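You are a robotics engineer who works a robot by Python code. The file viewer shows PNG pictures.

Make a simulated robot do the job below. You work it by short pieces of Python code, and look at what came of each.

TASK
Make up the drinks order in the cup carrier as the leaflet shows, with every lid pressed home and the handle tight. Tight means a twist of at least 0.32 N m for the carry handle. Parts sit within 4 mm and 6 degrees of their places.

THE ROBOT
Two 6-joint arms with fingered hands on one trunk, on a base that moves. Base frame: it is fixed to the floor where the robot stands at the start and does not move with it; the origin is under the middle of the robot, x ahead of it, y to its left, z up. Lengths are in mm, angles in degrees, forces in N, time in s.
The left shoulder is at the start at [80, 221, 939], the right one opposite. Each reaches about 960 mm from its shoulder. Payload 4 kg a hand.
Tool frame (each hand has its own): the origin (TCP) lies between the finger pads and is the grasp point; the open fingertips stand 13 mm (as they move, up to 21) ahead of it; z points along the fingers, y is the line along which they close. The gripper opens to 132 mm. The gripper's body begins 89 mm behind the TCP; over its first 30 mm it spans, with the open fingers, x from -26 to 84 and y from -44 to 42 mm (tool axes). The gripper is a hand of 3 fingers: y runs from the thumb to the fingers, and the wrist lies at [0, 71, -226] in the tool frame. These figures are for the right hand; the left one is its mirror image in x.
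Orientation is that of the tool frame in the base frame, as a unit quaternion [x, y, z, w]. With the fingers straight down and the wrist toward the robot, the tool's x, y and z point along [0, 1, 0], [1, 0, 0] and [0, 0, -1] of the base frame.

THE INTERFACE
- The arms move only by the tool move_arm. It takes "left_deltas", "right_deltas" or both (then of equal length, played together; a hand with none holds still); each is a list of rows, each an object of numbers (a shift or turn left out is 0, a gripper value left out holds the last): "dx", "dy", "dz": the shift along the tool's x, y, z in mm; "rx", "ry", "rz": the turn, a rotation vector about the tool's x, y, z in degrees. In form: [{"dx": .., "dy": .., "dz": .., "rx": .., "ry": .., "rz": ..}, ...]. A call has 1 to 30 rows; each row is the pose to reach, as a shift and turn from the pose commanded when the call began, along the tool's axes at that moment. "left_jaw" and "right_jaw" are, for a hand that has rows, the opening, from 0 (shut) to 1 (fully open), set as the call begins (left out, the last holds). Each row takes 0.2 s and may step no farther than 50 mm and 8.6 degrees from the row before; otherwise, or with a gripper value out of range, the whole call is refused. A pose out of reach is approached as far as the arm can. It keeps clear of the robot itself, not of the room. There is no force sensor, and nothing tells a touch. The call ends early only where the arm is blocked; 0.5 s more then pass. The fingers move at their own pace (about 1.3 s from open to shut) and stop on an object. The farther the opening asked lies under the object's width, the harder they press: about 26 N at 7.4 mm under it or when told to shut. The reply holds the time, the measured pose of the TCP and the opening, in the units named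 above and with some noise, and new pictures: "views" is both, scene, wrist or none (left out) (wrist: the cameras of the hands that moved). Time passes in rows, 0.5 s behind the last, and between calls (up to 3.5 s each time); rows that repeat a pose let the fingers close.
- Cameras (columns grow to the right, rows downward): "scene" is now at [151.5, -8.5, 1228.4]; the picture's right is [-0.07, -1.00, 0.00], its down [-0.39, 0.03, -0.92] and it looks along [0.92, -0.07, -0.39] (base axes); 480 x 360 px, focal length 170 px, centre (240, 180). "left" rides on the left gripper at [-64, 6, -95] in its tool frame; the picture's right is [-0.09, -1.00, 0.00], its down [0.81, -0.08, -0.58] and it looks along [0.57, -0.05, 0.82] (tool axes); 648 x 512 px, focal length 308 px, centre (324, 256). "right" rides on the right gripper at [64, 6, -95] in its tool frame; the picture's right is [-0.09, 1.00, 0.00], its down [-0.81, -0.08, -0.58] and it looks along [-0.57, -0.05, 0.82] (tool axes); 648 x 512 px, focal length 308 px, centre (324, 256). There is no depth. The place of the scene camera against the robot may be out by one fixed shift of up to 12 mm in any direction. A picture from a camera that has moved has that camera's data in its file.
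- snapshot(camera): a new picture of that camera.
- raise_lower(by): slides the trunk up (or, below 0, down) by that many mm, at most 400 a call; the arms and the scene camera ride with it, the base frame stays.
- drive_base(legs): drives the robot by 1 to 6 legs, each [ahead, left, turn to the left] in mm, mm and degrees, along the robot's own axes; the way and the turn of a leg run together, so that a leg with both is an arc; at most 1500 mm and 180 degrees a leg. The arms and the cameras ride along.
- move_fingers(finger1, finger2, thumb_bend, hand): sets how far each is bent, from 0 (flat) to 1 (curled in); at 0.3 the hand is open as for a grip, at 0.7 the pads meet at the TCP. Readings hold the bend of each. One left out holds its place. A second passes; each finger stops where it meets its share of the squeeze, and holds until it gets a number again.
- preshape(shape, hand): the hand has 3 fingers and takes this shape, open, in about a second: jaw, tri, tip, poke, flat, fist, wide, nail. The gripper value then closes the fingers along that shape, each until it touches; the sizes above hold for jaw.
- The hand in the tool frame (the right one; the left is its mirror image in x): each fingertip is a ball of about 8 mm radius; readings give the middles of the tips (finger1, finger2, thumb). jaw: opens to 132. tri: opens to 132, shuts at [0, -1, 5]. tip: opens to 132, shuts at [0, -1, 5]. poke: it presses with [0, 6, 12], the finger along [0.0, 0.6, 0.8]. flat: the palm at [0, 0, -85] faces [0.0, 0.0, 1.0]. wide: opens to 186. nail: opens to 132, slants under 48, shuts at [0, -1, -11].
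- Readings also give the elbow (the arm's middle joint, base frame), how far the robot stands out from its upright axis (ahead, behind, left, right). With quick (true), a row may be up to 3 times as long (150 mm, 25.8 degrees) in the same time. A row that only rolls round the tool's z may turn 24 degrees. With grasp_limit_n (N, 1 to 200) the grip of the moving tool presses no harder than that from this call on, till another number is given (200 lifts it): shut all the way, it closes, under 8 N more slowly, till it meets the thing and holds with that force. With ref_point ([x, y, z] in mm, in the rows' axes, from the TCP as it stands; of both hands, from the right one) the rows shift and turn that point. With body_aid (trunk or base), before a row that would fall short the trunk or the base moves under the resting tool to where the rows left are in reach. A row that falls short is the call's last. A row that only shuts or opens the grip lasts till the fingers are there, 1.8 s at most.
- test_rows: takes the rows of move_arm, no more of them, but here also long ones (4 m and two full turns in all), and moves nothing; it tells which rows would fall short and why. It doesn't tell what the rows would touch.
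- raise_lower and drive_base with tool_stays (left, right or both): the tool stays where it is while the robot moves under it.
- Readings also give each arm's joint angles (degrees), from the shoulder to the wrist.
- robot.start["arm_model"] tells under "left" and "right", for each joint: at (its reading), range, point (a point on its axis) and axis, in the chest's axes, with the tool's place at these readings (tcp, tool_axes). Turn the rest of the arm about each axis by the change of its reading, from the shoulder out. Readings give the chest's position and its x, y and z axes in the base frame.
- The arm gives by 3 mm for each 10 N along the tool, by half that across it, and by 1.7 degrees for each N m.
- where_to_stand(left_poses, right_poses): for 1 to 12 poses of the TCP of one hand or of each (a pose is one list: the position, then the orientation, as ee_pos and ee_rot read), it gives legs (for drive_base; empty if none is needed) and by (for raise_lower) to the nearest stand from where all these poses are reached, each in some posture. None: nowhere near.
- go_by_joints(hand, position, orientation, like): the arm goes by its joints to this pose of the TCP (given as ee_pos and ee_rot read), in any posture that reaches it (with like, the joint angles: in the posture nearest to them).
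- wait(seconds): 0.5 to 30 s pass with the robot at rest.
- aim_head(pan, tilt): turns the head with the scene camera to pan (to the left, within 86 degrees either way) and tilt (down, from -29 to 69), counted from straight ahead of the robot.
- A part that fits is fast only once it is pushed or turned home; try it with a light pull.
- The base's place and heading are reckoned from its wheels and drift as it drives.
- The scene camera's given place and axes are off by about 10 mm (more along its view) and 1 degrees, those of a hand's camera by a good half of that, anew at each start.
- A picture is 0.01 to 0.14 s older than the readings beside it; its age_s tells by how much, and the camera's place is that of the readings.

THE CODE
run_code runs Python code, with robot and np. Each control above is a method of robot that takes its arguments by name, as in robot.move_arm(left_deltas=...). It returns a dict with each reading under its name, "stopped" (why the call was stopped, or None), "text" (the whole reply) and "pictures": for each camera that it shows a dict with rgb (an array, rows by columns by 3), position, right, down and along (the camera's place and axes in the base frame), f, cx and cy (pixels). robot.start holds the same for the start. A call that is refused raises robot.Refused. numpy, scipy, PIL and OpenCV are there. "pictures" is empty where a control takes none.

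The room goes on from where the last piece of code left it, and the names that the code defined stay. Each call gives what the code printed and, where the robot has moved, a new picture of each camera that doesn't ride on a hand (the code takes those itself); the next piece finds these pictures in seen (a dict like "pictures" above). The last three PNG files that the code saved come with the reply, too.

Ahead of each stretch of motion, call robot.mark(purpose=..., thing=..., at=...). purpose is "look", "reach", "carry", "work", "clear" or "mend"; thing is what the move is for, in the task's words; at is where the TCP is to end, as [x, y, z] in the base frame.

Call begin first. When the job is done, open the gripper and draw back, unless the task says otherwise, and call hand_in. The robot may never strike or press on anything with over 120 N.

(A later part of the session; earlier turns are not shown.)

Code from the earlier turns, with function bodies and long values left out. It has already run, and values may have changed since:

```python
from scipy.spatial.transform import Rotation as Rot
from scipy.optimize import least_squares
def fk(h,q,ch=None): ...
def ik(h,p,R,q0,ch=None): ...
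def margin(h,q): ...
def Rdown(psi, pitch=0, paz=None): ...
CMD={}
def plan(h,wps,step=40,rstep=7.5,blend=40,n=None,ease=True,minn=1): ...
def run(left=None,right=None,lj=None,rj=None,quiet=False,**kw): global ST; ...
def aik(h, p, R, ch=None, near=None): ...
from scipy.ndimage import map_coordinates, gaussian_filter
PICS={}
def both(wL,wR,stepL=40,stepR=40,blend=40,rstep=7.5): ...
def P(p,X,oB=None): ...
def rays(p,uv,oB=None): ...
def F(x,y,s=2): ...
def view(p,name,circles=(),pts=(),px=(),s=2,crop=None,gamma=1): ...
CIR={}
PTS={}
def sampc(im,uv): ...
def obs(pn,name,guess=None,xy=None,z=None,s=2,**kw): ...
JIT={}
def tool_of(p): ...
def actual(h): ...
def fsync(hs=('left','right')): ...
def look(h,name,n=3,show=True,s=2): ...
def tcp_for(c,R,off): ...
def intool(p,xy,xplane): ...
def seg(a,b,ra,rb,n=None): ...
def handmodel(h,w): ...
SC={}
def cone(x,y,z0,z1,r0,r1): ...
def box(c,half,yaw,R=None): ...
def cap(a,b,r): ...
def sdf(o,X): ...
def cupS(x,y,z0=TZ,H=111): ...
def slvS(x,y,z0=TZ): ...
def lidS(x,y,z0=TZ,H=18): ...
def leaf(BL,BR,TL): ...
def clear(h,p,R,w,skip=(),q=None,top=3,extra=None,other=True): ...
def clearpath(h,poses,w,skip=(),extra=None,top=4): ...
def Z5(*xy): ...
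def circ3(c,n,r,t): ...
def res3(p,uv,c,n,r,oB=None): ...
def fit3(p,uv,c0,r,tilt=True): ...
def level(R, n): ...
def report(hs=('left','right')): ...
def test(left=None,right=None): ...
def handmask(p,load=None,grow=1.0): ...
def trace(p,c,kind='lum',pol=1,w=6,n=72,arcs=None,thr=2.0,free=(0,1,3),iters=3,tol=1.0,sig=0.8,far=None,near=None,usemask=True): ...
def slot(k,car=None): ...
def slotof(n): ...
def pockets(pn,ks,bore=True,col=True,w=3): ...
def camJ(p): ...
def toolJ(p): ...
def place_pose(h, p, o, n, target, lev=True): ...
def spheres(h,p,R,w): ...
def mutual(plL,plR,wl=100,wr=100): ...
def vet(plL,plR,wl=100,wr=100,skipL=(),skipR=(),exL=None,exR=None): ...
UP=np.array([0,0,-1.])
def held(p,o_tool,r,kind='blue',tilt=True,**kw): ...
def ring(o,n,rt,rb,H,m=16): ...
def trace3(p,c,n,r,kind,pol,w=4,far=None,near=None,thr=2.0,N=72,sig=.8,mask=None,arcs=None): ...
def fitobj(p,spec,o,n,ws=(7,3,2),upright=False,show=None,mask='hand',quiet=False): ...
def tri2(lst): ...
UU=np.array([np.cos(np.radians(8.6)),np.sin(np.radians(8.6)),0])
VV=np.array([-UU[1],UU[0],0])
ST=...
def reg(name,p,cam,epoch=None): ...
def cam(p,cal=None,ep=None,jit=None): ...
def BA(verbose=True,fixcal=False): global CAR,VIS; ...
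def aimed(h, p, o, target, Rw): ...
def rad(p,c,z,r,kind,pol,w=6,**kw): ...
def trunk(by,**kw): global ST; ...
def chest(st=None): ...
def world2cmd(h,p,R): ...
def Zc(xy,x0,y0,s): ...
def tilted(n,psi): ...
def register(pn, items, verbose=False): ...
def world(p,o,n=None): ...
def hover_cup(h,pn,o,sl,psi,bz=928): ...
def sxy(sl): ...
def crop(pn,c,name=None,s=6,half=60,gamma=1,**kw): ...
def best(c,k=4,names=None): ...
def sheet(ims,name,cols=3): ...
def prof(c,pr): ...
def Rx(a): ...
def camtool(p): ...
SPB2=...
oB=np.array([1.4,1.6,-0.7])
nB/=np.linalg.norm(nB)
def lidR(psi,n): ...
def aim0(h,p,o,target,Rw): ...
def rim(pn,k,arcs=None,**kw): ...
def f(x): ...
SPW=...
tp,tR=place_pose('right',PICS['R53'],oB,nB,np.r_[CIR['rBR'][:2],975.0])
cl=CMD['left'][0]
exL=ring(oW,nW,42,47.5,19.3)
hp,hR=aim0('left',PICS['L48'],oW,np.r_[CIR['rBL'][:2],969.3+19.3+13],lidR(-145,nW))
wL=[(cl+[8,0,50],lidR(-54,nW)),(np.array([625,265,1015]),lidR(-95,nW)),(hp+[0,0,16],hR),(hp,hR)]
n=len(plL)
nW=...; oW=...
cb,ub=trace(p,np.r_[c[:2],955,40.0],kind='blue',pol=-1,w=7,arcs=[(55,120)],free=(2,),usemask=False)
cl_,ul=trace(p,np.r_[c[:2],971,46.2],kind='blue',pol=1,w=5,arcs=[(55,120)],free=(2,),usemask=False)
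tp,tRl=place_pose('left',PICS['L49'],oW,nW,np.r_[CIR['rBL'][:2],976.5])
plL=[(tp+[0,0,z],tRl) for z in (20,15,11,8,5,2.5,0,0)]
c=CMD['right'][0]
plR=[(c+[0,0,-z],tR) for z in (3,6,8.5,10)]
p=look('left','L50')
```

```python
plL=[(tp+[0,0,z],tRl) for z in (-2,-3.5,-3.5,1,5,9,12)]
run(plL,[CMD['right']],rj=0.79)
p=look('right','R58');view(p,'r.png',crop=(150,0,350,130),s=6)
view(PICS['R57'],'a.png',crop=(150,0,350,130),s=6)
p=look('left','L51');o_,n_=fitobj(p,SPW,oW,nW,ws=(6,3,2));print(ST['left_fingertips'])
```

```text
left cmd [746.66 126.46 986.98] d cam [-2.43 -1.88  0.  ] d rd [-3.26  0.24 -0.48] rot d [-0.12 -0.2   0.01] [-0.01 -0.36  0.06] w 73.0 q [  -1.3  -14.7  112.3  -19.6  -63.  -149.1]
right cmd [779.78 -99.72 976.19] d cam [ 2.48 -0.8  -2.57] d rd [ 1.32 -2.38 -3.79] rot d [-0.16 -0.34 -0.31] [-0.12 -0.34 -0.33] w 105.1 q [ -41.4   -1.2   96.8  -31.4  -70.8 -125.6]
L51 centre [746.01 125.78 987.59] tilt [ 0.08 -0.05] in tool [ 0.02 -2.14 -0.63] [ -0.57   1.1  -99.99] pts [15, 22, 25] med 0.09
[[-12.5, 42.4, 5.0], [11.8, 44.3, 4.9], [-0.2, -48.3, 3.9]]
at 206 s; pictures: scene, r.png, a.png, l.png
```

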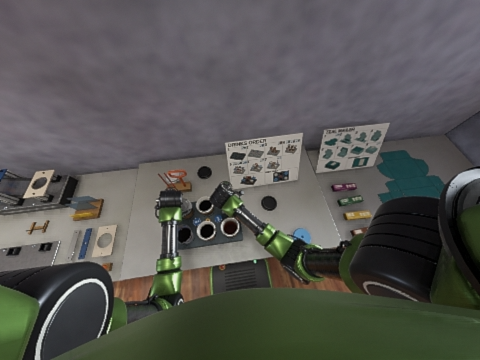

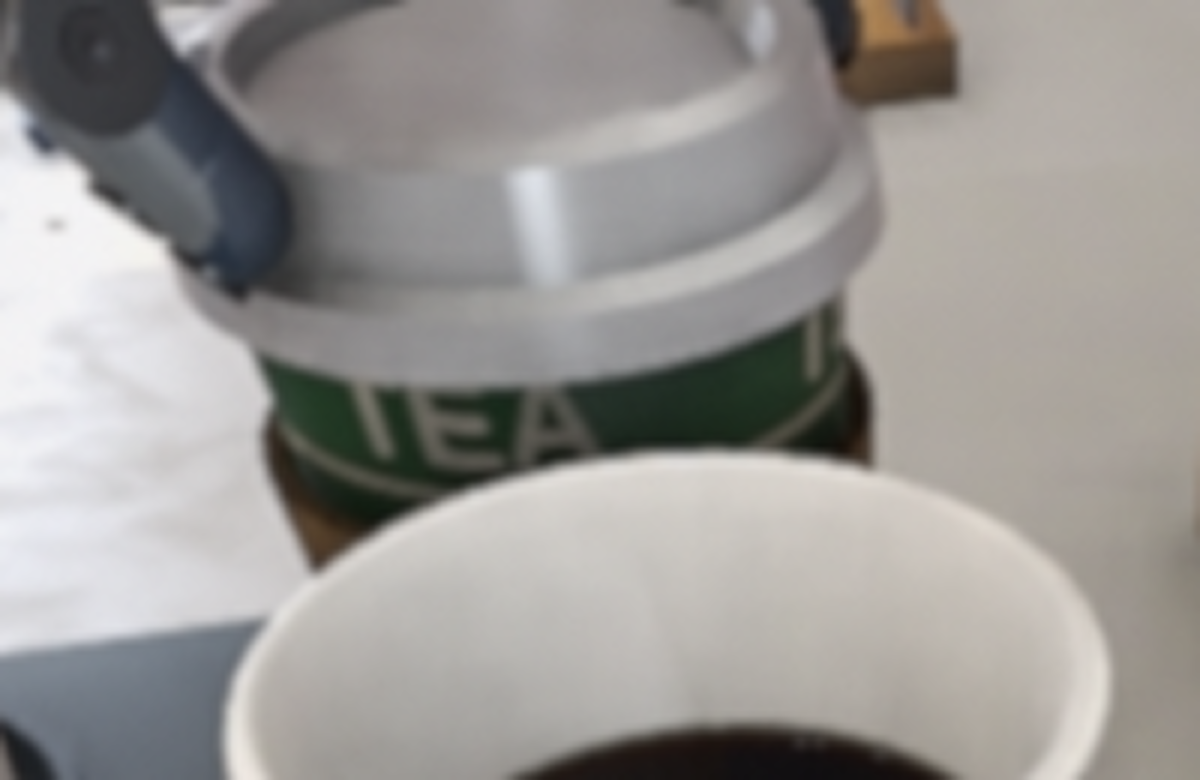

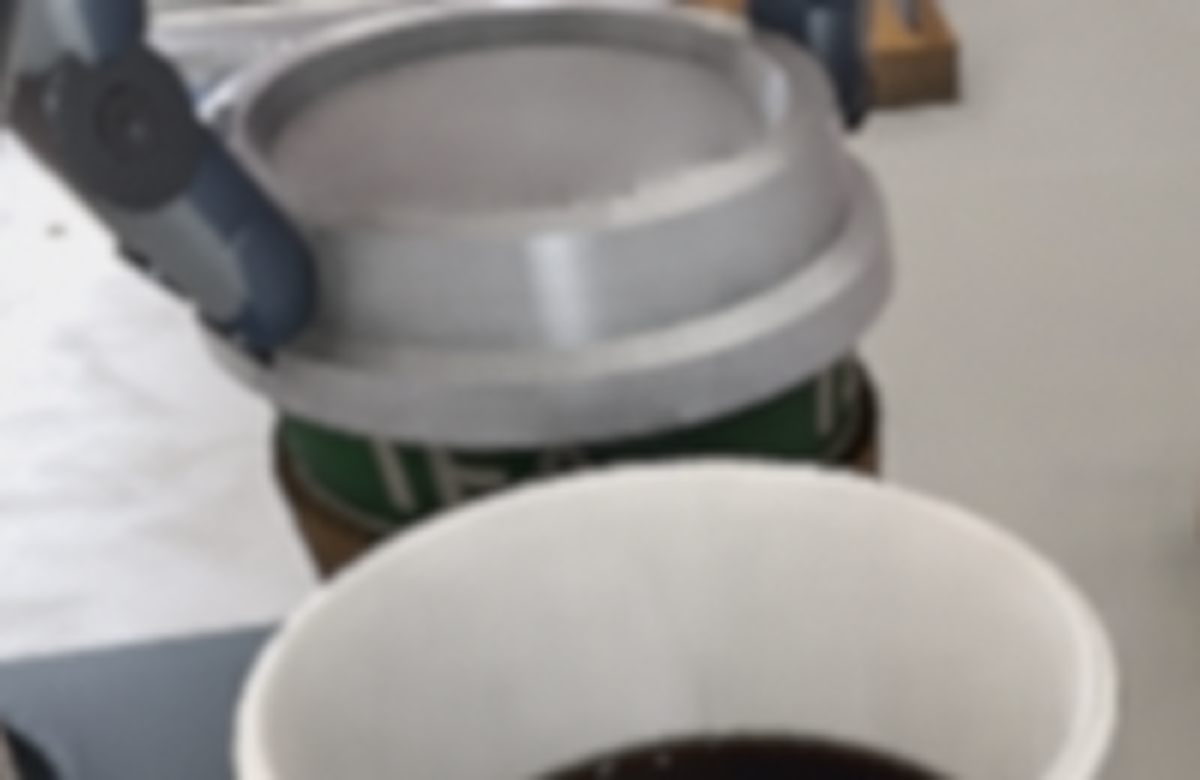

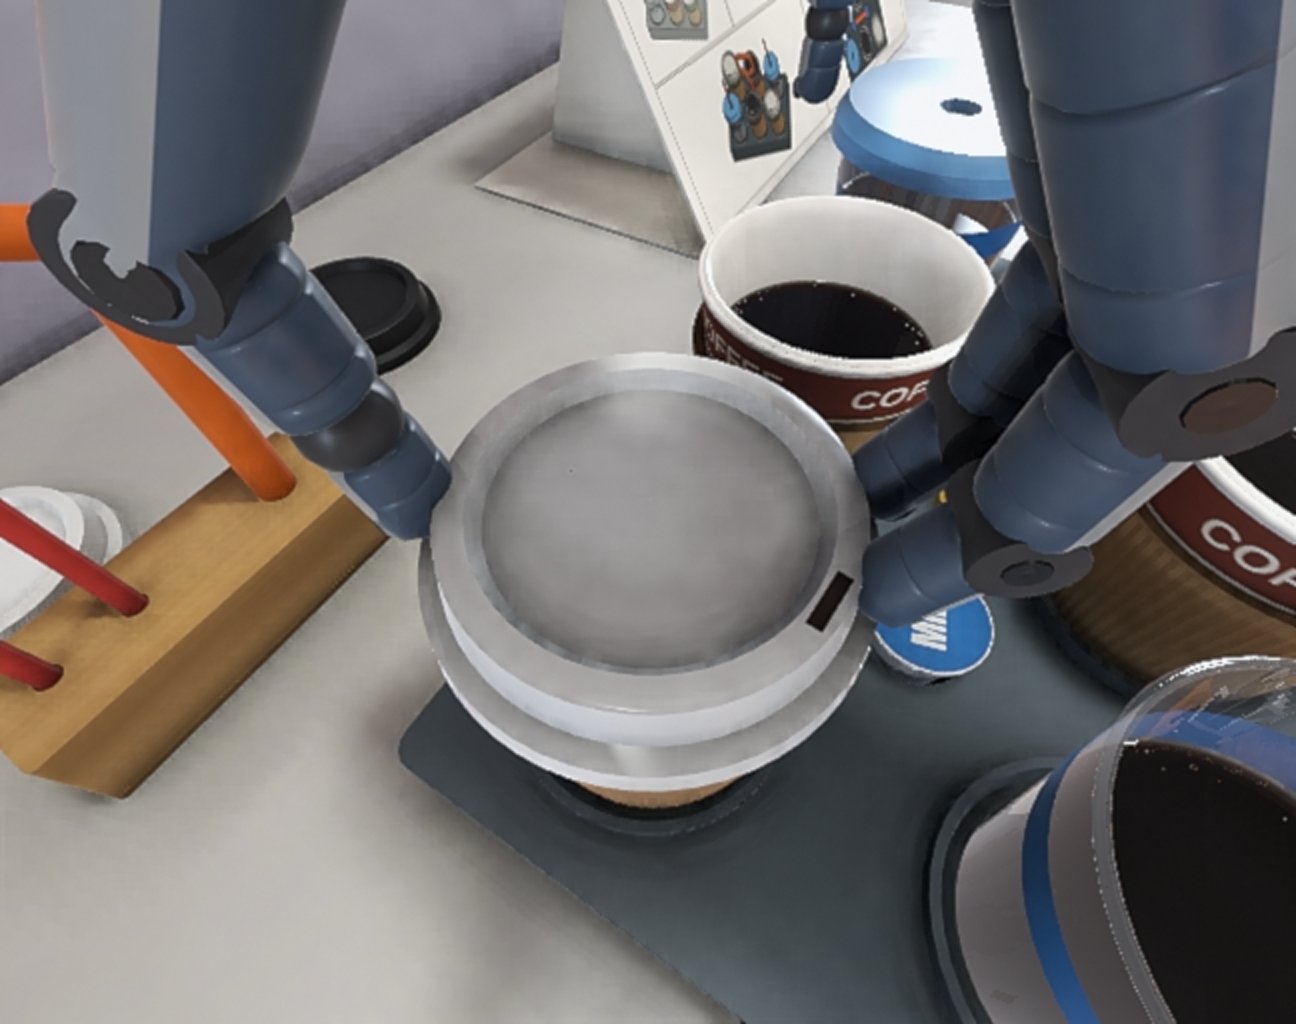

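```python
p=PICS['L38'];t,R=p['tool']
o_,n_=fitobj(p,SPW,R.T@(np.array([988,259,869.6])-t),R.T@UP,ws=(5,3,2),upright=True)
for k in ('st1','st2','hstem','wlB','blA','blB'): print(k,SC[k])
SC['cBR']=cone(779.8,-100.5,853,962,28,43.2);SC['lBR']=cone(779.8,-100.5,962.5,977,46.2,45)
SC['lBL']=cone(745.5,126,962,981.5,47.5,42)
c0,C0=chest()
def scan(h,xyz,psis,dzs,w,skip=()):
    for dz in dzs:
        ch=(c0+[0,0,dz],C0);out=[]
        for ps in psis:
            R=Rdown(ps);q=aik(h,np.array(xyz,float),R,ch)
            if q is None: out.append('%d:far'%ps);continue
            q,e=ik(h,np.array(xyz,float),R,q,ch)
            if e>1: out.append('%d:lim'%ps);continue
            S,N=handmodel(h,w);X=np.array(xyz)+S[:,:3]@R.T;r=S[:,3];pts=fk(h,q,ch)[2]
            A=np.vstack([seg(pts[4],pts[3],38,45),seg(pts[3],pts[2],48,62)]);X=np.r_[X,A[:,:3]];r=np.r_[r,A[:,3]]
            d=min(((sdf(o,X)-r).min(),k) for k,o in SC.items() if k not in ('table',)+tuple(skip))
            out.append('%d:m%d q4=%d c%d%s'%(ps,margin(h,q),q[3],d[0],d[1]))
        print(' ',dz,' | '.join(out))
print('wlB');scan('left',(988,260,869),(-150,-120,-100,-80,-60,-40),(-100,-150,-200,-250),100,('wlB',))
print('blA');scan('left',(1020,64,869),(-170,-150,-120,-100,-80,-60),(-100,-150,-200,-250),100,('blA',))
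print('blB');scan('right',(815,-340,869),(80,110,140,170),(0,-100,-150,-200),100,('blB',))
print('buB');scan('right',(623,-503,863),(30,50,70,90,110),(0,-100,-150),110,('buB',))
```

```text
L38 centre [986.81 259.04 870.12] tilt [-0. -0.] in tool [229.3    6.78 137.06] [   0.43    0.28 -100.  ] pts [24, 18, 8] med 0.15
st1 ('cap', array([892., 250., 860.]), array([ 892.,  250., 1045.]), 4)
st2 ('cap', array([897., 219., 860.]), array([ 897.,  219., 1045.]), 4)
hstem ('cap', array([904., 160., 860.]), array([ 904.,  160., 1000.]), 6)
wlB ('cone', 988, 259, 850.5, 868.5, 47.5, 42)
blA ('cone', 1018, 62, 850.5, 868.5, 47.5, 42)
blB ('cone', 814, -341, 850.5, 868.5, 47.5, 42)
wlB
  -100 -150:m8 q4=53 c-13hloop | -120:m44 q4=46 c1hloop | -100:m33 q4=35 c8st1 | -80:far | -60:far | -40:far
  -150 -150:m6 q4=64 c-13hloop | -120:m44 q4=58 c-4hloop | -100:m42 q4=50 c-1hloop | -80:m33 q4=39 c6hloop | -60:far | -40:far
  -200 -150:m4 q4=72 c-13hloop | -120:m39 q4=67 c-14hloop | -100:m35 q4=60 c-13hloop | -80:m25 q4=51 c-9hloop | -60:m17 q4=39 c0hloop | -40:far
  -250 -150:m3 q4=79 c-18hloop | -120:m35 q4=74 c-23hloop | -100:m28 q4=68 c-26hloop | -80:m19 q4=60 c-25hloop | -60:m9 q4=50 c-20hloop | -40:m2 q4=38 c-8hloop
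blA
  -100 -170:m5 q4=55 c18hloop | -150:m35 q4=51 c40hloop | -120:m37 q4=39 c26hloop | -100:far | -80:far | -60:far
  -150 -170:m4 q4=65 c18hloop | -150:m30 q4=63 c40hloop | -120:m42 q4=53 c26hloop | -100:m33 q4=42 c31leaf1 | -80:m22 q4=24 c27leaf1 | -60:far
  -200 -170:m2 q4=73 c18hloop | -150:m26 q4=71 c34cBM | -120:m35 q4=63 c26hloop | -100:m25 q4=54 c31leaf1 | -80:m16 q4=43 c27leaf1 | -60:m11 q4=26 c36leaf1
  -250 -170:m1 q4=80 c-9cFL | -150:m23 q4=77 c-6cFM | -120:m29 q4=70 c12cFM | -100:m19 q4=62 c30cBM | -80:m9 q4=52 c27leaf1 | -60:m2 q4=41 c36leaf1
blB
  0 80:m17 q4=74 c79leaf1 | 110:m34 q4=81 c99leaf1 | 140:m54 q4=86 c72leaf1 | 170:m25 q4=89 c55leaf1
  -100 80:m3 q4=95 c79leaf1 | 110:m21 q4=100 c99leaf1 | 140:m41 q4=105 c72leaf1 | 170:m18 q4=108 c55leaf1
  -150 80:lim | 110:m15 q4=108 c99leaf1 | 140:m33 q4=113 c72leaf1 | 170:m15 q4=117 c55leaf1
  -200 80:lim | 110:m8 q4=115 c99leaf1 | 140:m25 q4=121 c72leaf1 | 170:m13 q4=124 c55leaf1
buB
  0 30:m13 q4=94 c131blB | 50:m23 q4=96 c131blB | 70:m35 q4=98 c136blB | 90:m36 q4=100 c149blB | 110:m33 q4=101 c168blB
  -100 30:m0 q4=113 c131blB | 50:m10 q4=116 c131blB | 70:m23 q4=118 c136blB | 90:m26 q4=120 c149blB | 110:m25 q4=121 c168blB
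  -150 30:lim | 50:m4 q4=124 c131blB | 70:m17 q4=126 c136blB | 90:m17 q4=129 c149blB | 110:m16 q4=130 c168blB
at 206 s; pictures: none, as the robot has not moved
```

```python
def vis(c,k=14):
    out=[]
    for pn,p in PICS.items():
        if p['cam']=='scene': continue
        X=np.atleast_2d(np.array(c,float));o=cam(p)[0]
        if ((X-o)@p['along']).min()<20: continue
        uv=P(p,X)
        if uv.min()<0 or uv[:,0].max()>648 or uv[:,1].max()>512: continue
        m=handmask(p) if p.get('mask') is None else p['mask'];f=0 if m is None else m[uv[:,1].astype(int),uv[:,0].astype(int)].astype(bool).mean()
        out.append((round(float(f),1),round(np.linalg.norm(o-X.mean(0))),pn))
    return sorted(out)[:k]
loop=np.array([[907.6,160.6,0]])+np.outer([-45,0,45,0,-45,45],np.r_[VV[:2],0])+np.outer([1050,1050,1050,990,1015,1015],UP)
print(vis(loop));print(vis([[894,249,1045],[899,220,1045]]));print({k:v for k,v in PTS.items() if k[:2] in('hd','st')})
```

```text
[(0.0, 1995, 'L4'), (0.0, 2014, 'L6'), (0.0, 2019, 'L5'), (0.0, 2023, 'L15'), (0.0, 2036, 'L11'), (0.0, 2042, 'L3'), (0.0, 2043, 'L47'), (0.0, 2044, 'L8'), (0.0, 2045, 'L46'), (0.0, 2064, 'R8'), (0.0, 2067, 'L17'), (0.0, 2067, 'L48'), (0.0, 2068, 'L13'), (0.0, 2074, 'L14')]
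[(0.0, 179, 'L2'), (0.0, 238, 'R41'), (0.0, 397, 'R26'), (0.0, 425, 'R25'), (1.0, 335, 'L28'), (1.0, 457, 'L1')]
{'st2b': array([898.79, 221.34, 890.97]), 'hdb': array([907.22, 161.75, 891.07]), 'st1b': array([894.01, 250.77, 891.04])}
at 206 s; pictures: none, as the robot has not moved
```

```python
U3=np.r_[UU[:2],0];V3=np.r_[VV[:2],0]
loop=np.array([[907.2,161.7,0]])+np.outer([-45,0,45,0,-45,45],V3)+np.outer([1050,1050,1050,990,1015,1015],UP)
print(UU,VV);L=vis(loop);print(L)
sheet([crop(pn,(907,162,1010),half=110,s=3) for f,d,pn in L[:4]],'a.png',2)
sheet([crop(pn,(907,162,1010),half=110,s=3) for f,d,pn in L[4:8]],'b.png',2)
```

```text
[0.99 0.15 0.  ] [-0.15  0.99  0.  ]
[(0.0, 1995, 'L4'), (0.0, 2014, 'L6'), (0.0, 2019, 'L5'), (0.0, 2023, 'L15'), (0.0, 2036, 'L11'), (0.0, 2042, 'L3'), (0.0, 2043, 'L47'), (0.0, 2044, 'L8'), (0.0, 2045, 'L46'), (0.0, 2064, 'R8'), (0.0, 2067, 'L17'), (0.0, 2067, 'L48'), (0.0, 2068, 'L13'), (0.0, 2074, 'L14')]
at 206 s; pictures: a.png, b.png
```

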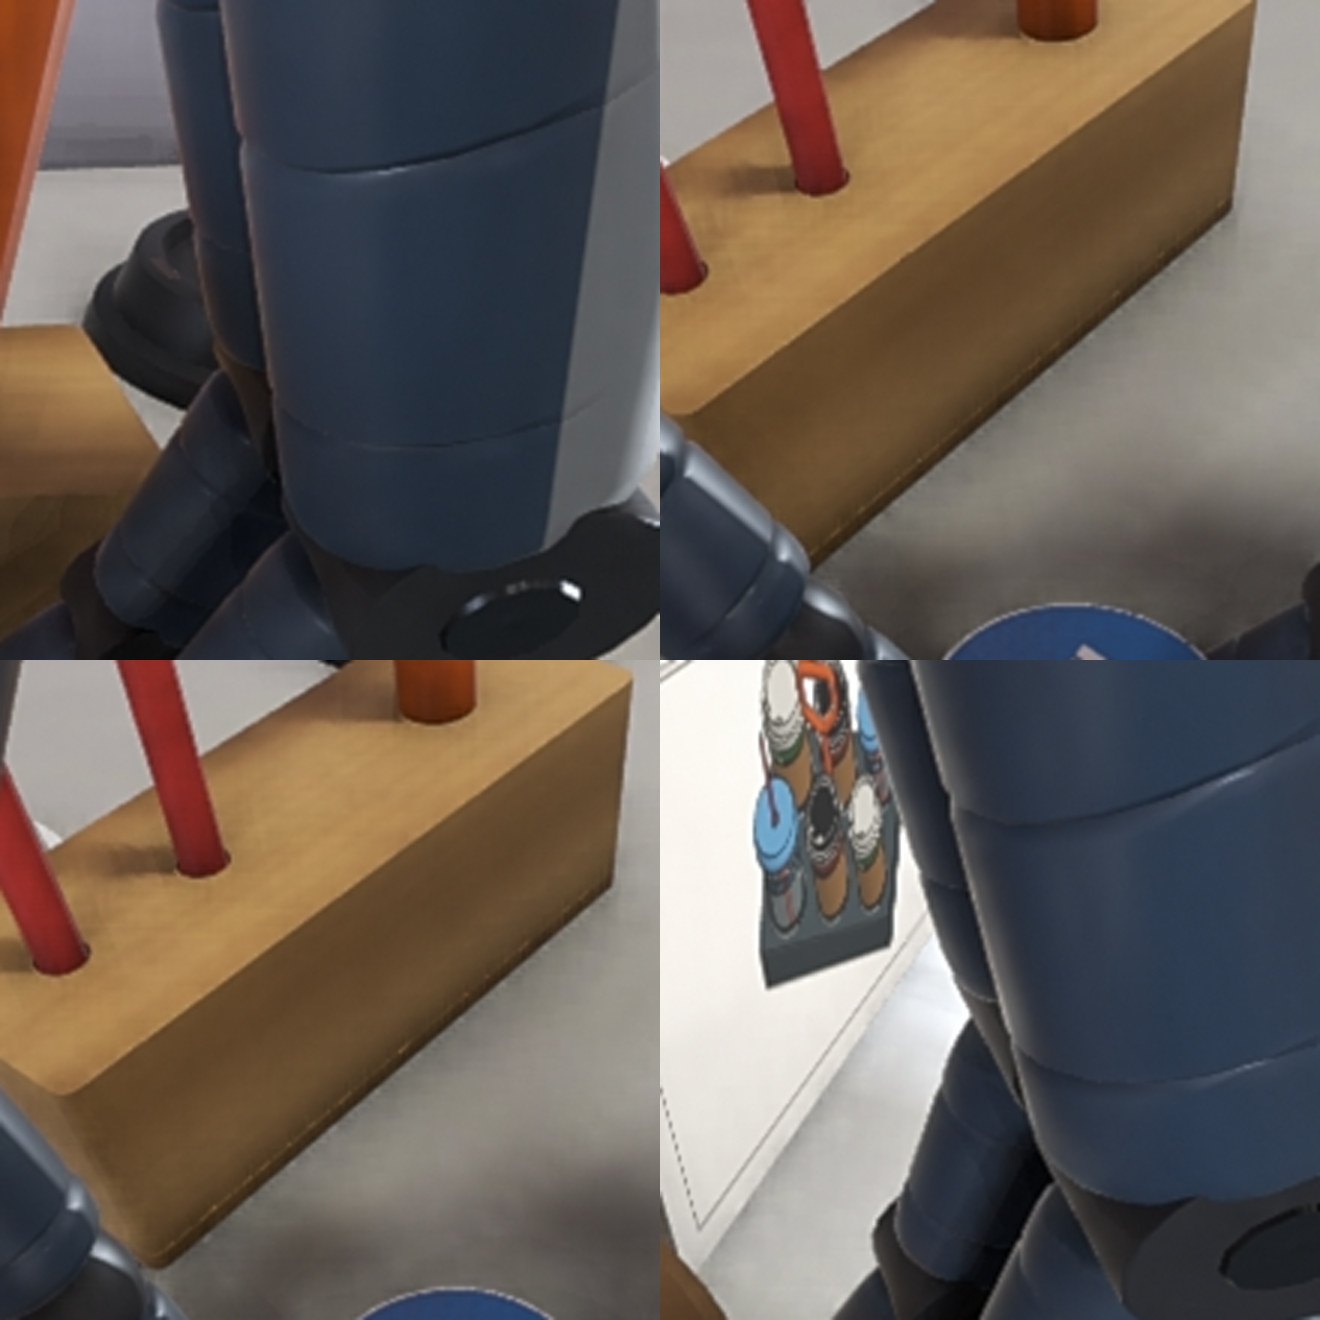

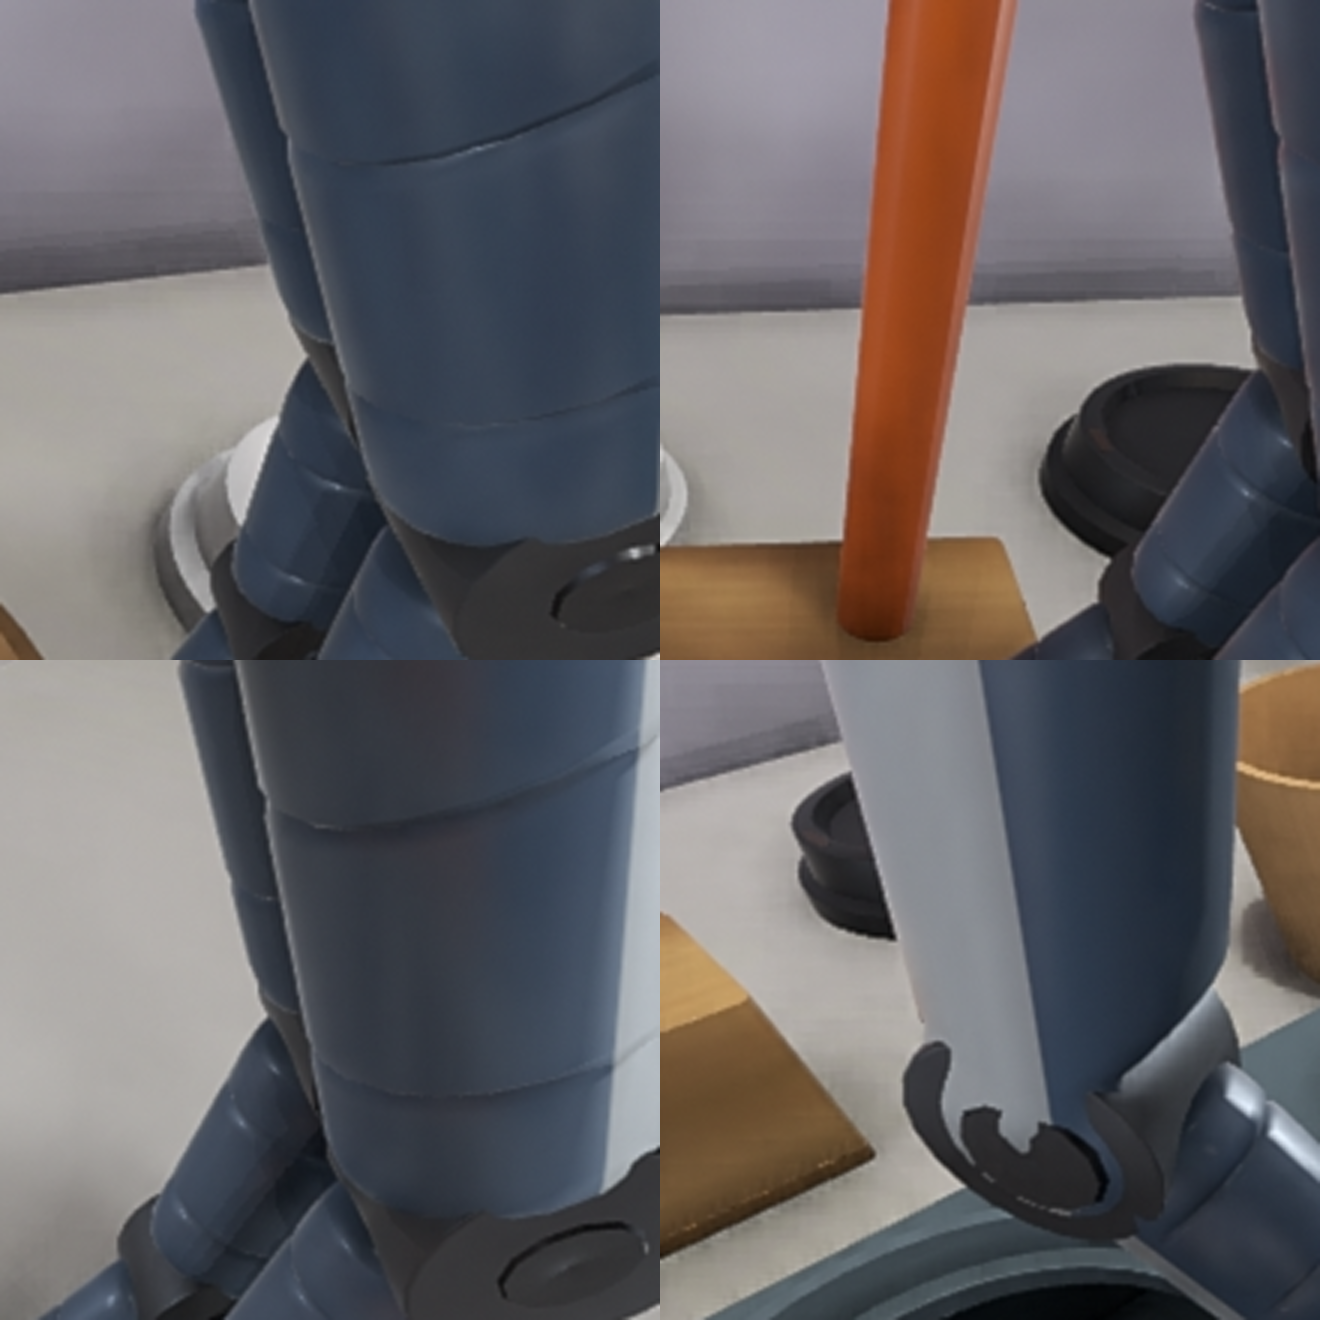

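```python
Z=np.array([0,0,1.])
loop=np.array([[907.2,161.7,0]])+np.outer([-45,0,45,0,-45,45],V3)+np.outer([1050,1050,1050,990,1015,1015],Z)
L=vis(loop);print(L)
sheet([crop(pn,(907,162,1010),half=110,s=3) for f,d,pn in L[:4]],'a.png',2)
```

```text
[(0.0, 189, 'L2'), (0.0, 342, 'R26'), (0.0, 370, 'R25'), (0.3, 361, 'L28'), (0.3, 467, 'L1')]
at 206 s; pictures: a.png
```

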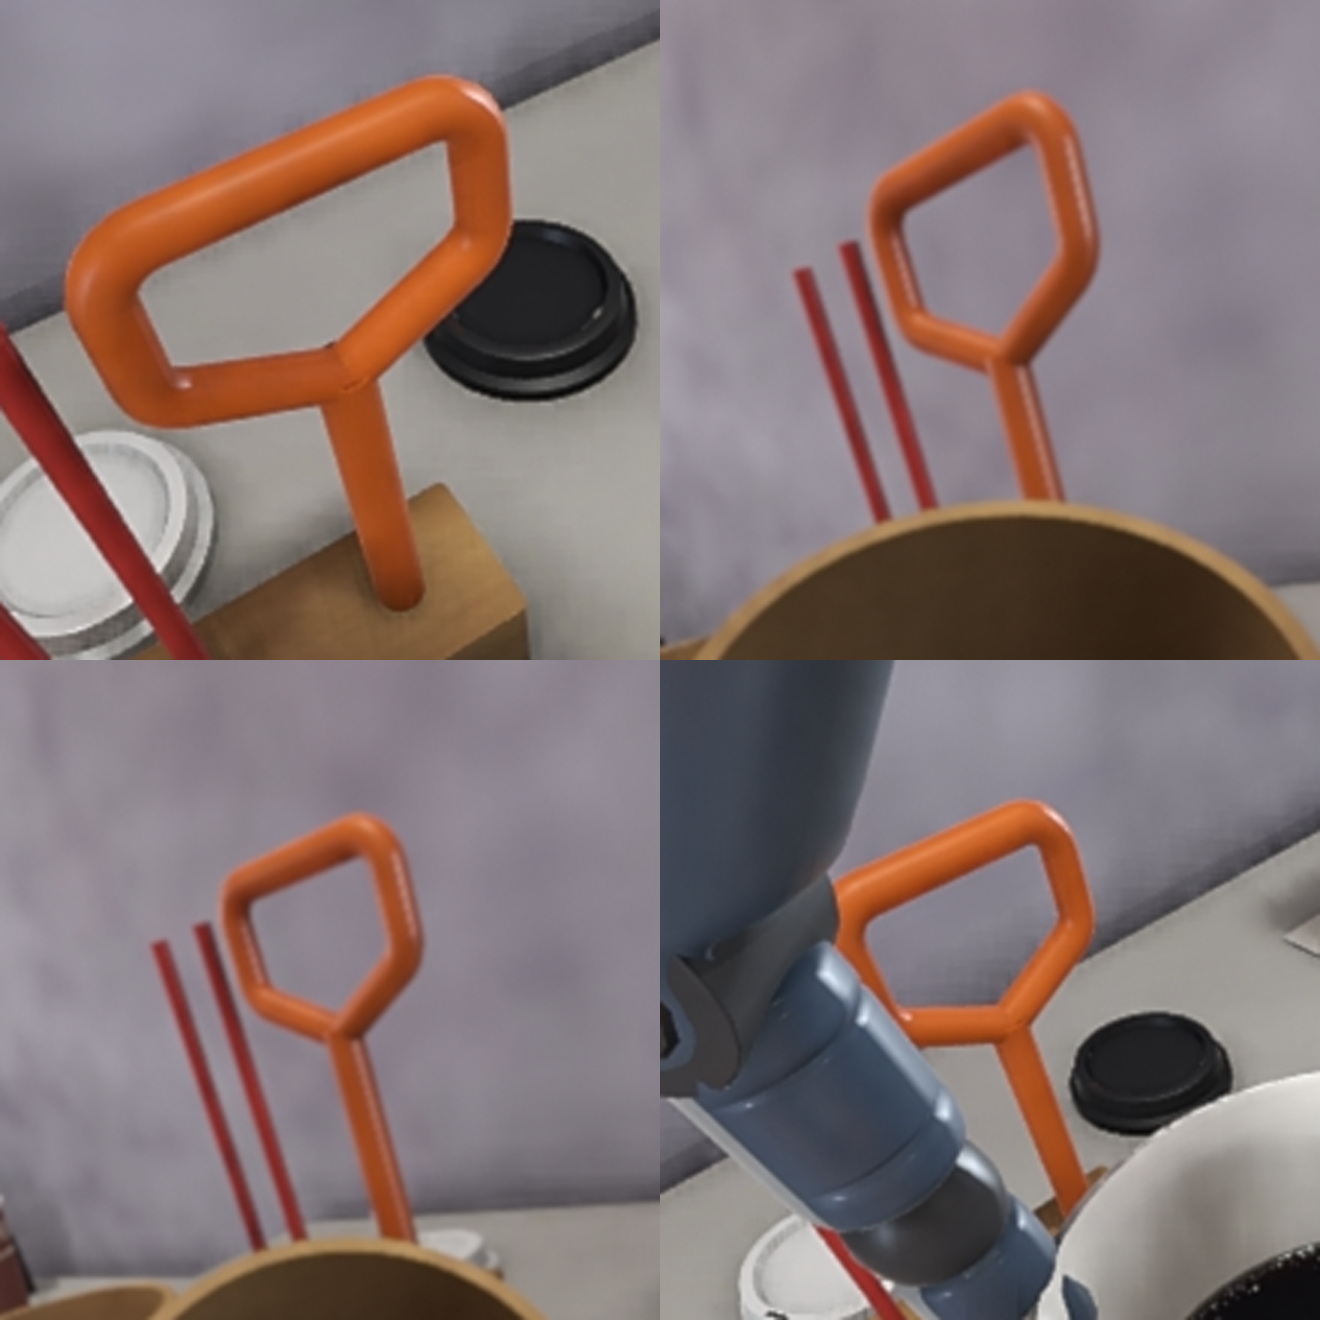

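```python
def ochan(im):
    im=im.astype(float);return (im[...,0]-im[...,2]*.6-im[...,1]*.4)/(im.sum(2)+30)*300
def tube_edges(p,segs,oB,w=4,thr=3,m=8,mask=None,fr=(.2,.8)):
    im=gaussian_filter(ochan(p['rgb']),.6)[...,None];Hh,Ww=im.shape[:2];out=[]
    for k,sg in enumerate(segs):
        a,b,r=sg[:3];f=np.linspace(*(sg[3] if len(sg)>3 else fr),m);X=a+np.outer(f,b-a);d=(b-a)/np.linalg.norm(b-a)
        if ((X-oB[0])@p['along']).min()<8: continue
        s_=np.cross(X-oB[0],d);s_/=np.linalg.norm(s_,axis=1)[:,None]
        for sgn in (1,-1):
            e=P(p,X+sgn*r*s_,oB);tt=P(p,X+sgn*r*s_+.1*d,oB)-e;nn=np.c_[tt[:,1],-tt[:,0]];nn/=np.linalg.norm(nn,axis=1)[:,None]
            nn*=np.sign(((P(p,X+sgn*(r+.1)*s_,oB)-e)*nn).sum(1))[:,None];s=np.arange(-w,w+.01,.25)
            g=-np.gradient(sampc(im,e[:,None]+nn[:,None]*s[None,:,None])[...,0],s,axis=1);kk=g.argmax(1);gm=g.max(1)
            wt=np.clip(g-.6*gm[:,None],0,None)*(np.abs(s[None]-s[kk][:,None])<=1.5);so=(wt*s).sum(1)/(wt.sum(1)+1e-9);uv=e+nn*so[:,None]
            ok=(gm>thr)&(kk>0)&(kk<len(s)-1)&(uv[:,0]>2)&(uv[:,0]<Ww-2)&(uv[:,1]>2)&(uv[:,1]<Hh-2);uv=uv[ok]
            if mask is not None and len(uv): uv=uv[mask[uv[:,1].astype(int),uv[:,0].astype(int)]==0]
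            if len(uv): out.append((k,sgn,uv))
    return out
def tube_res(p,segs,E,oB):
    R_=[]
    for k,sgn,uv in E:
        a,b,r=segs[k][:3];o,D=rays(p,uv,oB);D=D/np.linalg.norm(D,axis=1)[:,None];d=(b-a)/np.linalg.norm(b-a)
        s_=np.cross(D,d);s_/=np.linalg.norm(s_,axis=1)[:,None]
        dist=(s_@(o-a))*sgn;rng=np.linalg.norm((a+b)/2-o)
        R_.append((dist-r)/rng*308)
    return np.concatenate(R_) if R_ else np.zeros(0)
def hsegs(c,n,v,g):
    # c: middle of top bar's axis; n: up; v: along the bar; g: half width, side length, fork depth, tube r, stem r
    w,ls,lf,r,rs=g;v=v-n*(v@n);v=v/np.linalg.norm(v)
    return [(c-v*w,c+v*w,r,(.17,.83)),(c-v*w,c-v*w-n*ls,r,(.35,.75)),(c+v*w,c+v*w-n*ls,r,(.35,.75)),(c-v*w-n*ls,c-n*lf,r,(.25,.7)),(c+v*w-n*ls,c-n*lf,r,(.25,.7)),(c-n*lf,c-n*(lf+100),rs,(.12,.9))]
def hx(x):
    n=np.r_[x[3:5]/100,1];n/=np.linalg.norm(n);a=np.radians(x[5]);return x[:3],n,np.array([np.cos(a),np.sin(a),0])
x=np.r_[907.2,161.7,1056,0,0,98.7,38,36,60,6,6.]
views=['L2','R26','R25','L28']
for w in (9,5,3,2):
    E={pn:tube_edges(PICS[pn],hsegs(*hx(x),x[6:]),camJ(PICS[pn]),w=w) for pn in views}
    f=lambda x:np.concatenate([tube_res(PICS[pn],hsegs(*hx(x),x[6:]),E[pn],camJ(PICS[pn])) for pn in views]+[x[3:5]*.5])
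    s=least_squares(f,x,loss='cauchy',f_scale=.7);x=s.x;print(x,len(s.fun),np.median(np.abs(s.fun)))
HX=x.copy();HG=x[6:].copy()
def segpts(S): return np.vstack([a+np.outer(np.linspace(0,1,12),b-a) for a,b,*_ in S])
sheet([crop(pn,(907,162,1010),half=110,s=3,circles=[segpts(hsegs(*hx(x),HG))],px=[e[2] for e in E[pn]]) for pn in views],'a.png',2)
for nm,b in (('st1',PTS['st1b']),('st2',PTS['st2b'])):
    y=np.r_[b[:2],b[:2],3.5]
    sg=lambda y:[(np.r_[y[:2],891],np.r_[y[2:4],1045],y[4],(.05,.95))]
    vs=['L2','R26','R25','R41','L38','L25','R53']
    for w in (5,3,2):
        E={pn:tube_edges(PICS[pn],sg(y),camJ(PICS[pn]),w=w,m=16) for pn in vs}
        s=least_squares(lambda y:np.concatenate([tube_res(PICS[pn],sg(y),E[pn],camJ(PICS[pn])) for pn in vs]),y,loss='cauchy',f_scale=.7);y=s.x
    print(nm,y,len(s.fun),np.median(np.abs(s.fun)));PTS[nm+'_']=y
```

```text
[ 907.9   161.36 1055.3     0.08   -0.02   99.29   40.26   39.69   60.07    5.9     6.7 ] 369 0.29141058101020595
[ 908.09  161.42 1055.22    0.29    0.06   98.93   40.22   39.9    59.93    5.9     6.69] 364 0.28688810607193876
[ 908.18  161.44 1055.19    0.35    0.09   98.75   40.19   39.98   59.91    5.92    6.7 ] 373 0.2893009929517163
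[ 908.15  161.45 1055.2     0.32    0.1    98.77   40.19   39.96   59.92    5.92    6.69] 362 0.27633572505137793
st1 [893.42 250.09 893.75 250.28   3.36] 174 0.3820824374633224
st2 [897.84 220.69 898.13 220.73   3.28] 188 0.27029529649777523
at 206 s; pictures: a.png
```

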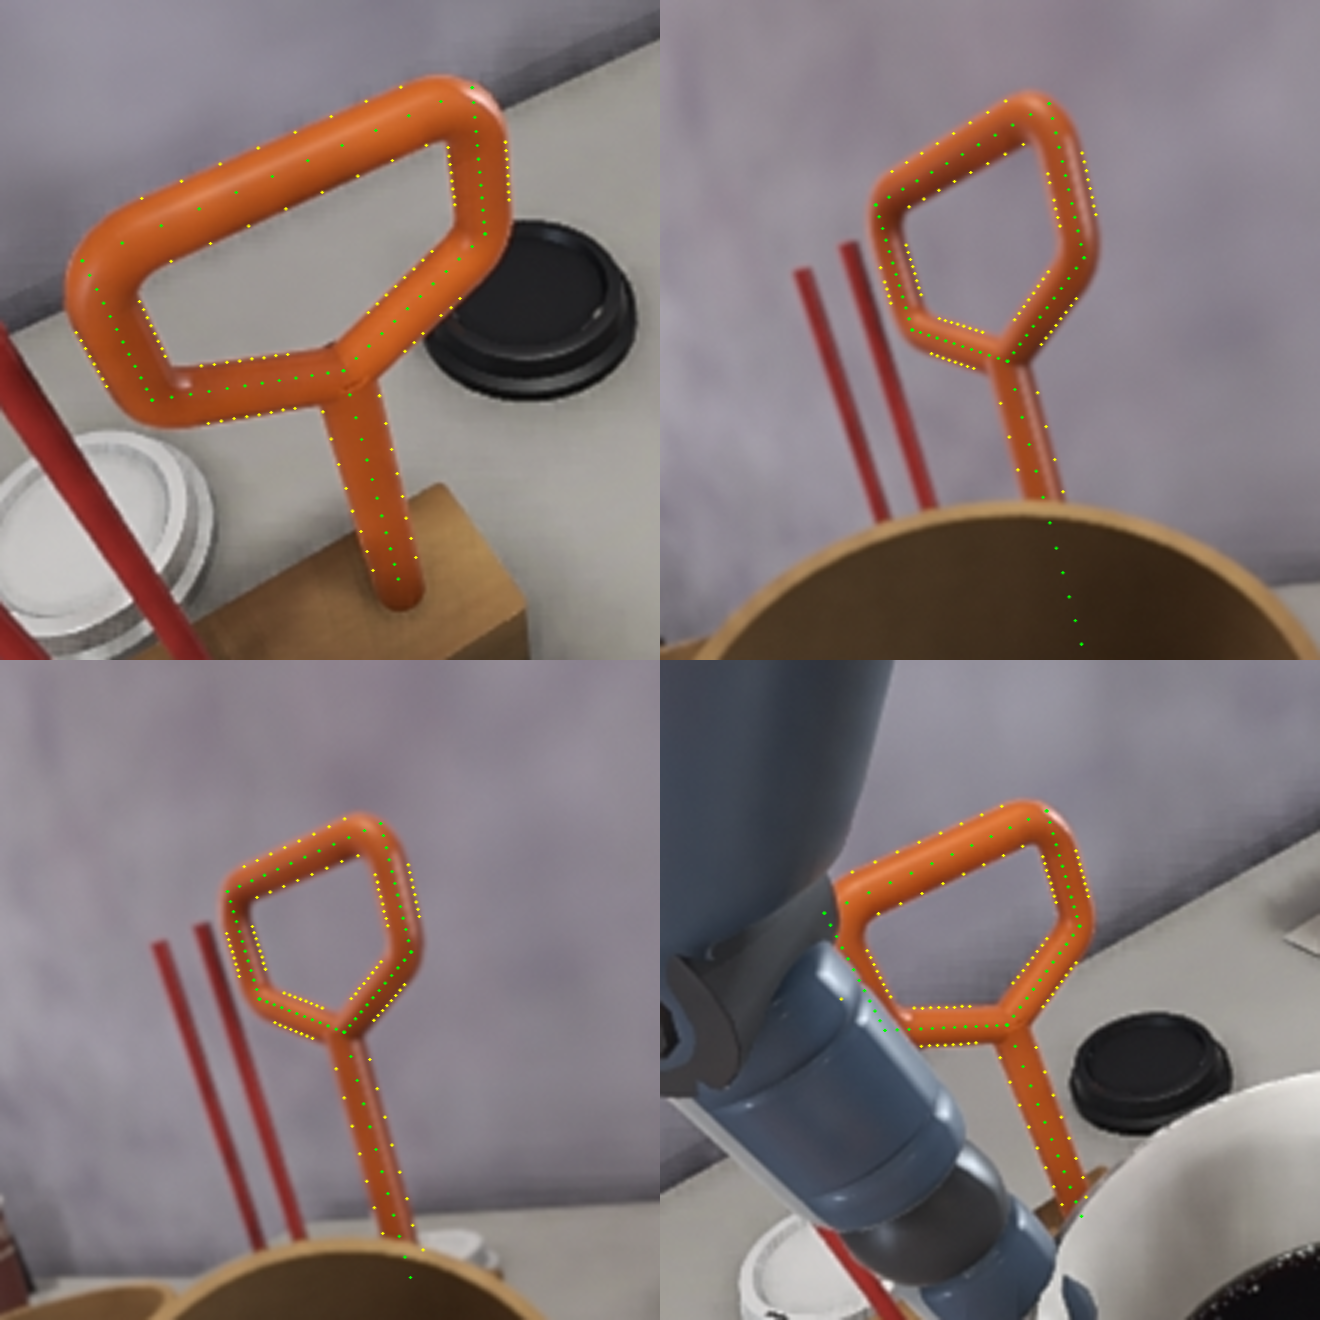

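```python
for nm,xy in (('st1',(1223,177)),('st2',(1289,240))):
    o,D=rays(PICS['R41'],F(*xy),camJ(PICS['R41']));y=PTS[nm+'_'];D=D[0];k=((y[2:4]-o[:2])@D[:2])/(D[:2]@D[:2]);print(nm,o+k*D)
def set_handle(c,n,v,L=205):
    for k in [k for k in SC if k[:2] in('hl','hs')]: SC.pop(k)
    S=hsegs(c,n,v,HG)
    for i,s in enumerate(S[:5]): SC['hl%d'%i]=('cap',s[0],s[1],6)
    SC['hstem']=('cap',S[5][0],c-n*L,7)
set_handle(*hx(HX),L=190)
SC['st1']=('cap',np.array([893.5,250.1,860]),np.array([893.7,250.3,1043]),3.5);SC['st2']=('cap',np.array([897.9,220.7,860]),np.array([898.1,220.7,1043]),3.5)
SC['wlB']=cone(987,259,850.3,869.6,47.5,42);SC['blA']=cone(1020,64,850.3,869.6,47.5,42);SC['blB']=cone(815,-339.5,850.3,869.6,47.5,42)
def Ry(a): return Rot.from_euler('y',a,degrees=True).as_matrix()
def ev(h,xyz,R,dz,w,skip=()):
    ch=(c0+[0,0,dz],C0);xyz=np.array(xyz,float);q=aik(h,xyz,R,ch)
    if q is None: return 'far'
    q,e=ik(h,xyz,R,q,ch)
    if e>1: return 'lim'
    S,N=handmodel(h,w);X=xyz+S[:,:3]@R.T;r=S[:,3];pts=fk(h,q,ch)[2]
    A=np.vstack([seg(pts[4],pts[3],38,45),seg(pts[3],pts[2],48,62)]);X=np.r_[X,A[:,:3]];r=np.r_[r,A[:,3]];N=np.r_[N,['arm']*len(A)]
    d=min(((sdf(o,X)-r).min(),k,N[(sdf(o,X)-r).argmin()]) for k,o in SC.items() if k not in ('table',)+tuple(skip))
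    return 'm%d q4=%d c%d %s/%s'%(margin(h,q),q[3],d[0],d[1],d[2])
for ly in (0,-6,-10):
  for dz in (-80,-120,-160):
    print(ly,dz,' | '.join('%d:'%ps+ev('left',(987,259,869),Rdown(ps)@Ry(ly),dz,96,('wlB',)) for ps in (-135,-120,-110,-100,-90,-80)))
print((Rdown(-110)@Ry(-10))@[0,71,-226])
```

```text
st1 [ 893.45  250.5  1049.5 ]
st2 [ 897.51  221.28 1049.38]
0 -80 -135:m33 q4=45 c-10 hl0/wrist | -120:m38 q4=40 c-1 hl0/wrist | -110:m32 q4=34 c6 hl0/wrist | -100:m23 q4=25 c5 st1/cam | -90:far | -80:far
0 -120 -135:m28 q4=56 c-10 hl0/wrist | -120:m47 q4=52 c-1 hl0/arm | -110:m46 q4=48 c1 hl0/arm | -100:m41 q4=43 c4 hl0/arm | -90:m34 q4=36 c2 st1/cam | -80:m25 q4=27 c5 st1/cam
0 -160 -135:m25 q4=64 c-10 hl0/wrist | -120:m43 q4=61 c-7 hl0/arm | -110:m45 q4=57 c-6 hl0/arm | -100:m40 q4=53 c-5 hl0/arm | -90:m35 q4=48 c-1 hl0/arm | -80:m31 q4=42 c1 hl0/arm
-6 -80 -135:m37 q4=39 c-1 hl0/wrist | -120:m25 q4=27 c13 hl0/wrist | -110:far | -100:far | -90:far | -80:far
-6 -120 -135:m31 q4=51 c-2 hl0/arm | -120:m42 q4=44 c2 hl0/arm | -110:m36 q4=38 c7 hl0/arm | -100:m26 q4=28 c14 st1/cam | -90:far | -80:far
-6 -160 -135:m27 q4=60 c-8 hl0/arm | -120:m43 q4=54 c-7 hl0/arm | -110:m43 q4=49 c-3 hl0/arm | -100:m39 q4=43 c0 hl0/arm | -90:m34 q4=36 c7 hl0/arm | -80:m22 q4=24 c15 st1/cam
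-10 -80 -135:m31 q4=33 c5 hl0/wrist | -120:far | -110:far | -100:far | -90:far | -80:far
-10 -120 -135:m32 q4=47 c-1 hl0/arm | -120:m35 q4=37 c5 hl0/arm | -110:m25 q4=27 c16 hl0/arm | -100:far | -90:far | -80:far
-10 -160 -135:m27 q4=57 c-9 hl0/arm | -120:m44 q4=49 c-5 hl0/arm | -110:m40 q4=42 c-1 hl0/arm | -100:m32 q4=34 c7 hl0/arm | -90:m17 q4=19 c20 st1/cam | -80:far
[ 12.59 -80.14 222.57]
at 206 s; pictures: none, as the robot has not moved
```

```python
SC['st1']=('cap',np.array([893.5,250.1,860]),np.array([893.7,250.3,1047]),3.5);SC['st2']=('cap',np.array([897.9,220.7,860]),np.array([898.1,220.7,1047]),3.5)
HK=tuple(k for k in SC if k[:2] in('hl','hs'))
for ly in (0,-6,-10):
  for dz in (-70,-90,-110,-130):
    print(ly,dz,' | '.join('%d:'%ps+ev('left',(987,259,869),Rdown(ps)@Ry(ly),dz,96,('wlB',)+HK) for ps in (-135,-125,-118,-110,-100)))
print('blA')
for dz in (-50,-70,-90,-110): print(dz,' | '.join('%d:'%ps+ev('left',(1020,64,869),Rdown(ps),dz,96,('blA',)) for ps in (-160,-150,-140,-130)))
```

```text
0 -70 -135:m35 q4=42 c1 st2/wrist | -125:m36 q4=38 c9 st2/wrist | -118:m32 q4=34 c15 st2/wrist | -110:m27 q4=29 c14 st1/cam | -100:far
0 -90 -135:m32 q4=48 c1 st2/wrist | -125:m43 q4=45 c9 st2/wrist | -118:m40 q4=42 c15 st2/wrist | -110:m36 q4=38 c14 st1/cam | -100:m29 q4=31 c5 st1/cam
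0 -110 -135:m29 q4=54 c1 st2/wrist | -125:m42 q4=51 c9 st2/wrist | -118:m46 q4=48 c15 st2/wrist | -110:m43 q4=45 c14 st1/cam | -100:m38 q4=40 c5 st1/cam
0 -130 -135:m28 q4=58 c1 st2/wrist | -125:m40 q4=56 c9 st2/wrist | -118:m48 q4=54 c15 st2/wrist | -110:m49 q4=51 c14 st1/cam | -100:m44 q4=46 c5 st1/cam
-6 -70 -135:m33 q4=35 c8 block/fingerM | -125:m24 q4=26 c14 block/fingerM | -118:far | -110:far | -100:far
-6 -90 -135:m35 q4=43 c8 block/fingerM | -125:m35 q4=37 c14 block/fingerM | -118:m29 q4=31 c18 block/fingerM | -110:m19 q4=21 c20 st1/cam | -100:far
-6 -110 -135:m32 q4=49 c8 block/fingerM | -125:m42 q4=44 c14 block/fingerM | -118:m38 q4=40 c18 block/fingerM | -110:m32 q4=34 c20 st1/cam | -100:m19 q4=21 c15 st1/cam
-6 -130 -135:m30 q4=54 c8 block/fingerM | -125:m41 q4=50 c14 block/fingerM | -118:m44 q4=46 c18 block/fingerM | -110:m39 q4=41 c20 st1/cam | -100:m31 q4=33 c15 st1/cam
-10 -70 -135:m25 q4=27 c9 block/fingerM | -125:far | -118:far | -110:far | -100:far
-10 -90 -135:m35 q4=37 c9 block/fingerM | -125:m26 q4=28 c15 block/fingerM | -118:far | -110:far | -100:far
-10 -110 -135:m34 q4=44 c9 block/fingerM | -125:m36 q4=38 c15 block/fingerM | -118:m29 q4=31 c19 block/fingerM | -110:m15 q4=17 c25 block/fingerT | -100:far
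-10 -130 -135:m31 q4=50 c9 block/fingerM | -125:m42 q4=44 c15 block/fingerM | -118:m37 q4=39 c19 block/fingerM | -110:m30 q4=32 c25 block/fingerT | -100:far
blA
-50 -160:m27 q4=37 c35 hl0/wrist | -150:m32 q4=34 c46 hl0/wrist | -140:m26 q4=28 c43 hl3/cam | -130:far
-70 -160:m24 q4=45 c35 hl0/wrist | -150:m39 q4=42 c46 hl0/wrist | -140:m36 q4=38 c43 hl3/cam | -130:m30 q4=32 c39 hl1/cam
-90 -160:m22 q4=51 c35 hl0/wrist | -150:m36 q4=49 c46 hl0/wrist | -140:m43 q4=45 c43 hl3/cam | -130:m39 q4=41 c39 hl1/cam
-110 -160:m20 q4=56 c35 hl0/wrist | -150:m34 q4=54 c46 hl0/wrist | -140:m46 q4=51 c43 hl3/cam | -130:m45 q4=47 c39 hl1/cam
at 206 s; pictures: none, as the robot has not moved
```

```python
c=CMD['right'][0];cl=tp+[0,0,4.3]
RwR=Rdown(80)@Rx(-0.8);RwL=Rdown(-150)@Rx(-0.8)
wR=[(c+[0,0,50],tR),(np.array([720,-330,1025]),Rdown(125)),(np.array([623,-501.5,1003]),RwR)]
wL=[(cl+[0,0,50],tRl),(np.array([815,45,1030]),Rdown(-155)),(np.array([930,20,1025]),Rdown(-155)),(np.array([1024,65,1008]),RwL)]
sv=CMD['left'];CMD['left']=(cl,tRl)
plL,plR=both(wL,wR,36,42,blend=40);CMD['left']=sv
print(len(plL))
vet(plL,plR,92,112,skipL=('cBL','lBL','sBL'),skipR=('cBR','lBR'))
for z in (1008,970,940,908): print(z,ev('left',(1024,65,z),RwL,z-1008,96,('blA',)),ev('right',(623,-501.5,z-5),RwR,z-1008,112,('buB',)))
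# body test for the right arm at the lowered trunk = same pose 100 higher now
test(None,plR+[(np.array([623,-501.5,963]),RwR)])
```

```text
16
left rows 16 worst err 0.0 min margin 21.6
left clearance [(33.6, 'cFL', 'fingerT', 0), (40.5, 'cBM', 'fingerT', 0), (44.2, 'hl0', 'thumbM', 7), (44.2, 'hl1', 'thumbM', 7)]
right rows 16 worst err 0.0 min margin 19.3
right clearance [(22.4, 'cFR', 'fingerT', 0), (43.3, 'sFR', 'fingerT', 0), (61.4, 'cBM', 'fingerT', 0), (66.6, 'cFM', 'fingerT', 0)]
between arms (np.float64(70.7), 0)
right hand would fall short: row 15, 16 (row 15: the arm would meet the robot's body; short by 13.0 mm and 3.0 degrees; no clear posture reaches the last pose from here; it does with the base 0.0 mm ahead and 100.0 to the left; it does with the tool turned by [-15.0, 3.0, 0.0] degrees about the base axes; with body_aid the robot looks for a place from which the rows are in reach)
left fingertips at the last pose, as now bent (base frame): [[977.0, 53.0, 1006.0], [988.0, 32.0, 1006.0], [1062.0, 88.0, 1006.0]]
right fingertips at the last pose, as now bent (base frame): [[622.0, -441.0, 996.0], [645.0, -445.0, 997.0], [612.0, -562.0, 997.0]]
1008 m31 q4=58 c61 wall/thumbP m20 q4=126 c194 blB/fingerT
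970 m31 q4=58 c47 hl0/cam m20 q4=126 c172 blB/fingerT
940 m31 q4=58 c45 hl1/cam m20 q4=126 c159 blB/fingerT
908 m31 q4=58 c45 hl1/cam m20 q4=126 c149 blB/fingerT
right hand would fall short: row 15, 16, 17 (row 15: the arm would meet the robot's body; short by 13.0 mm and 3.0 degrees; no clear posture reaches the last pose from here; it does with the base 0.0 mm ahead and 100.0 to the left; it does with the tool turned by [-15.0, 3.0, 0.0] degrees about the base axes; with body_aid the robot looks for a place from which the rows are in reach)
right fingertips at the last pose, as now bent (base frame): [[622.0, -441.0, 956.0], [646.0, -446.0, 957.0], [613.0, -563.0, 957.0]]
at 206 s; pictures: scene
```

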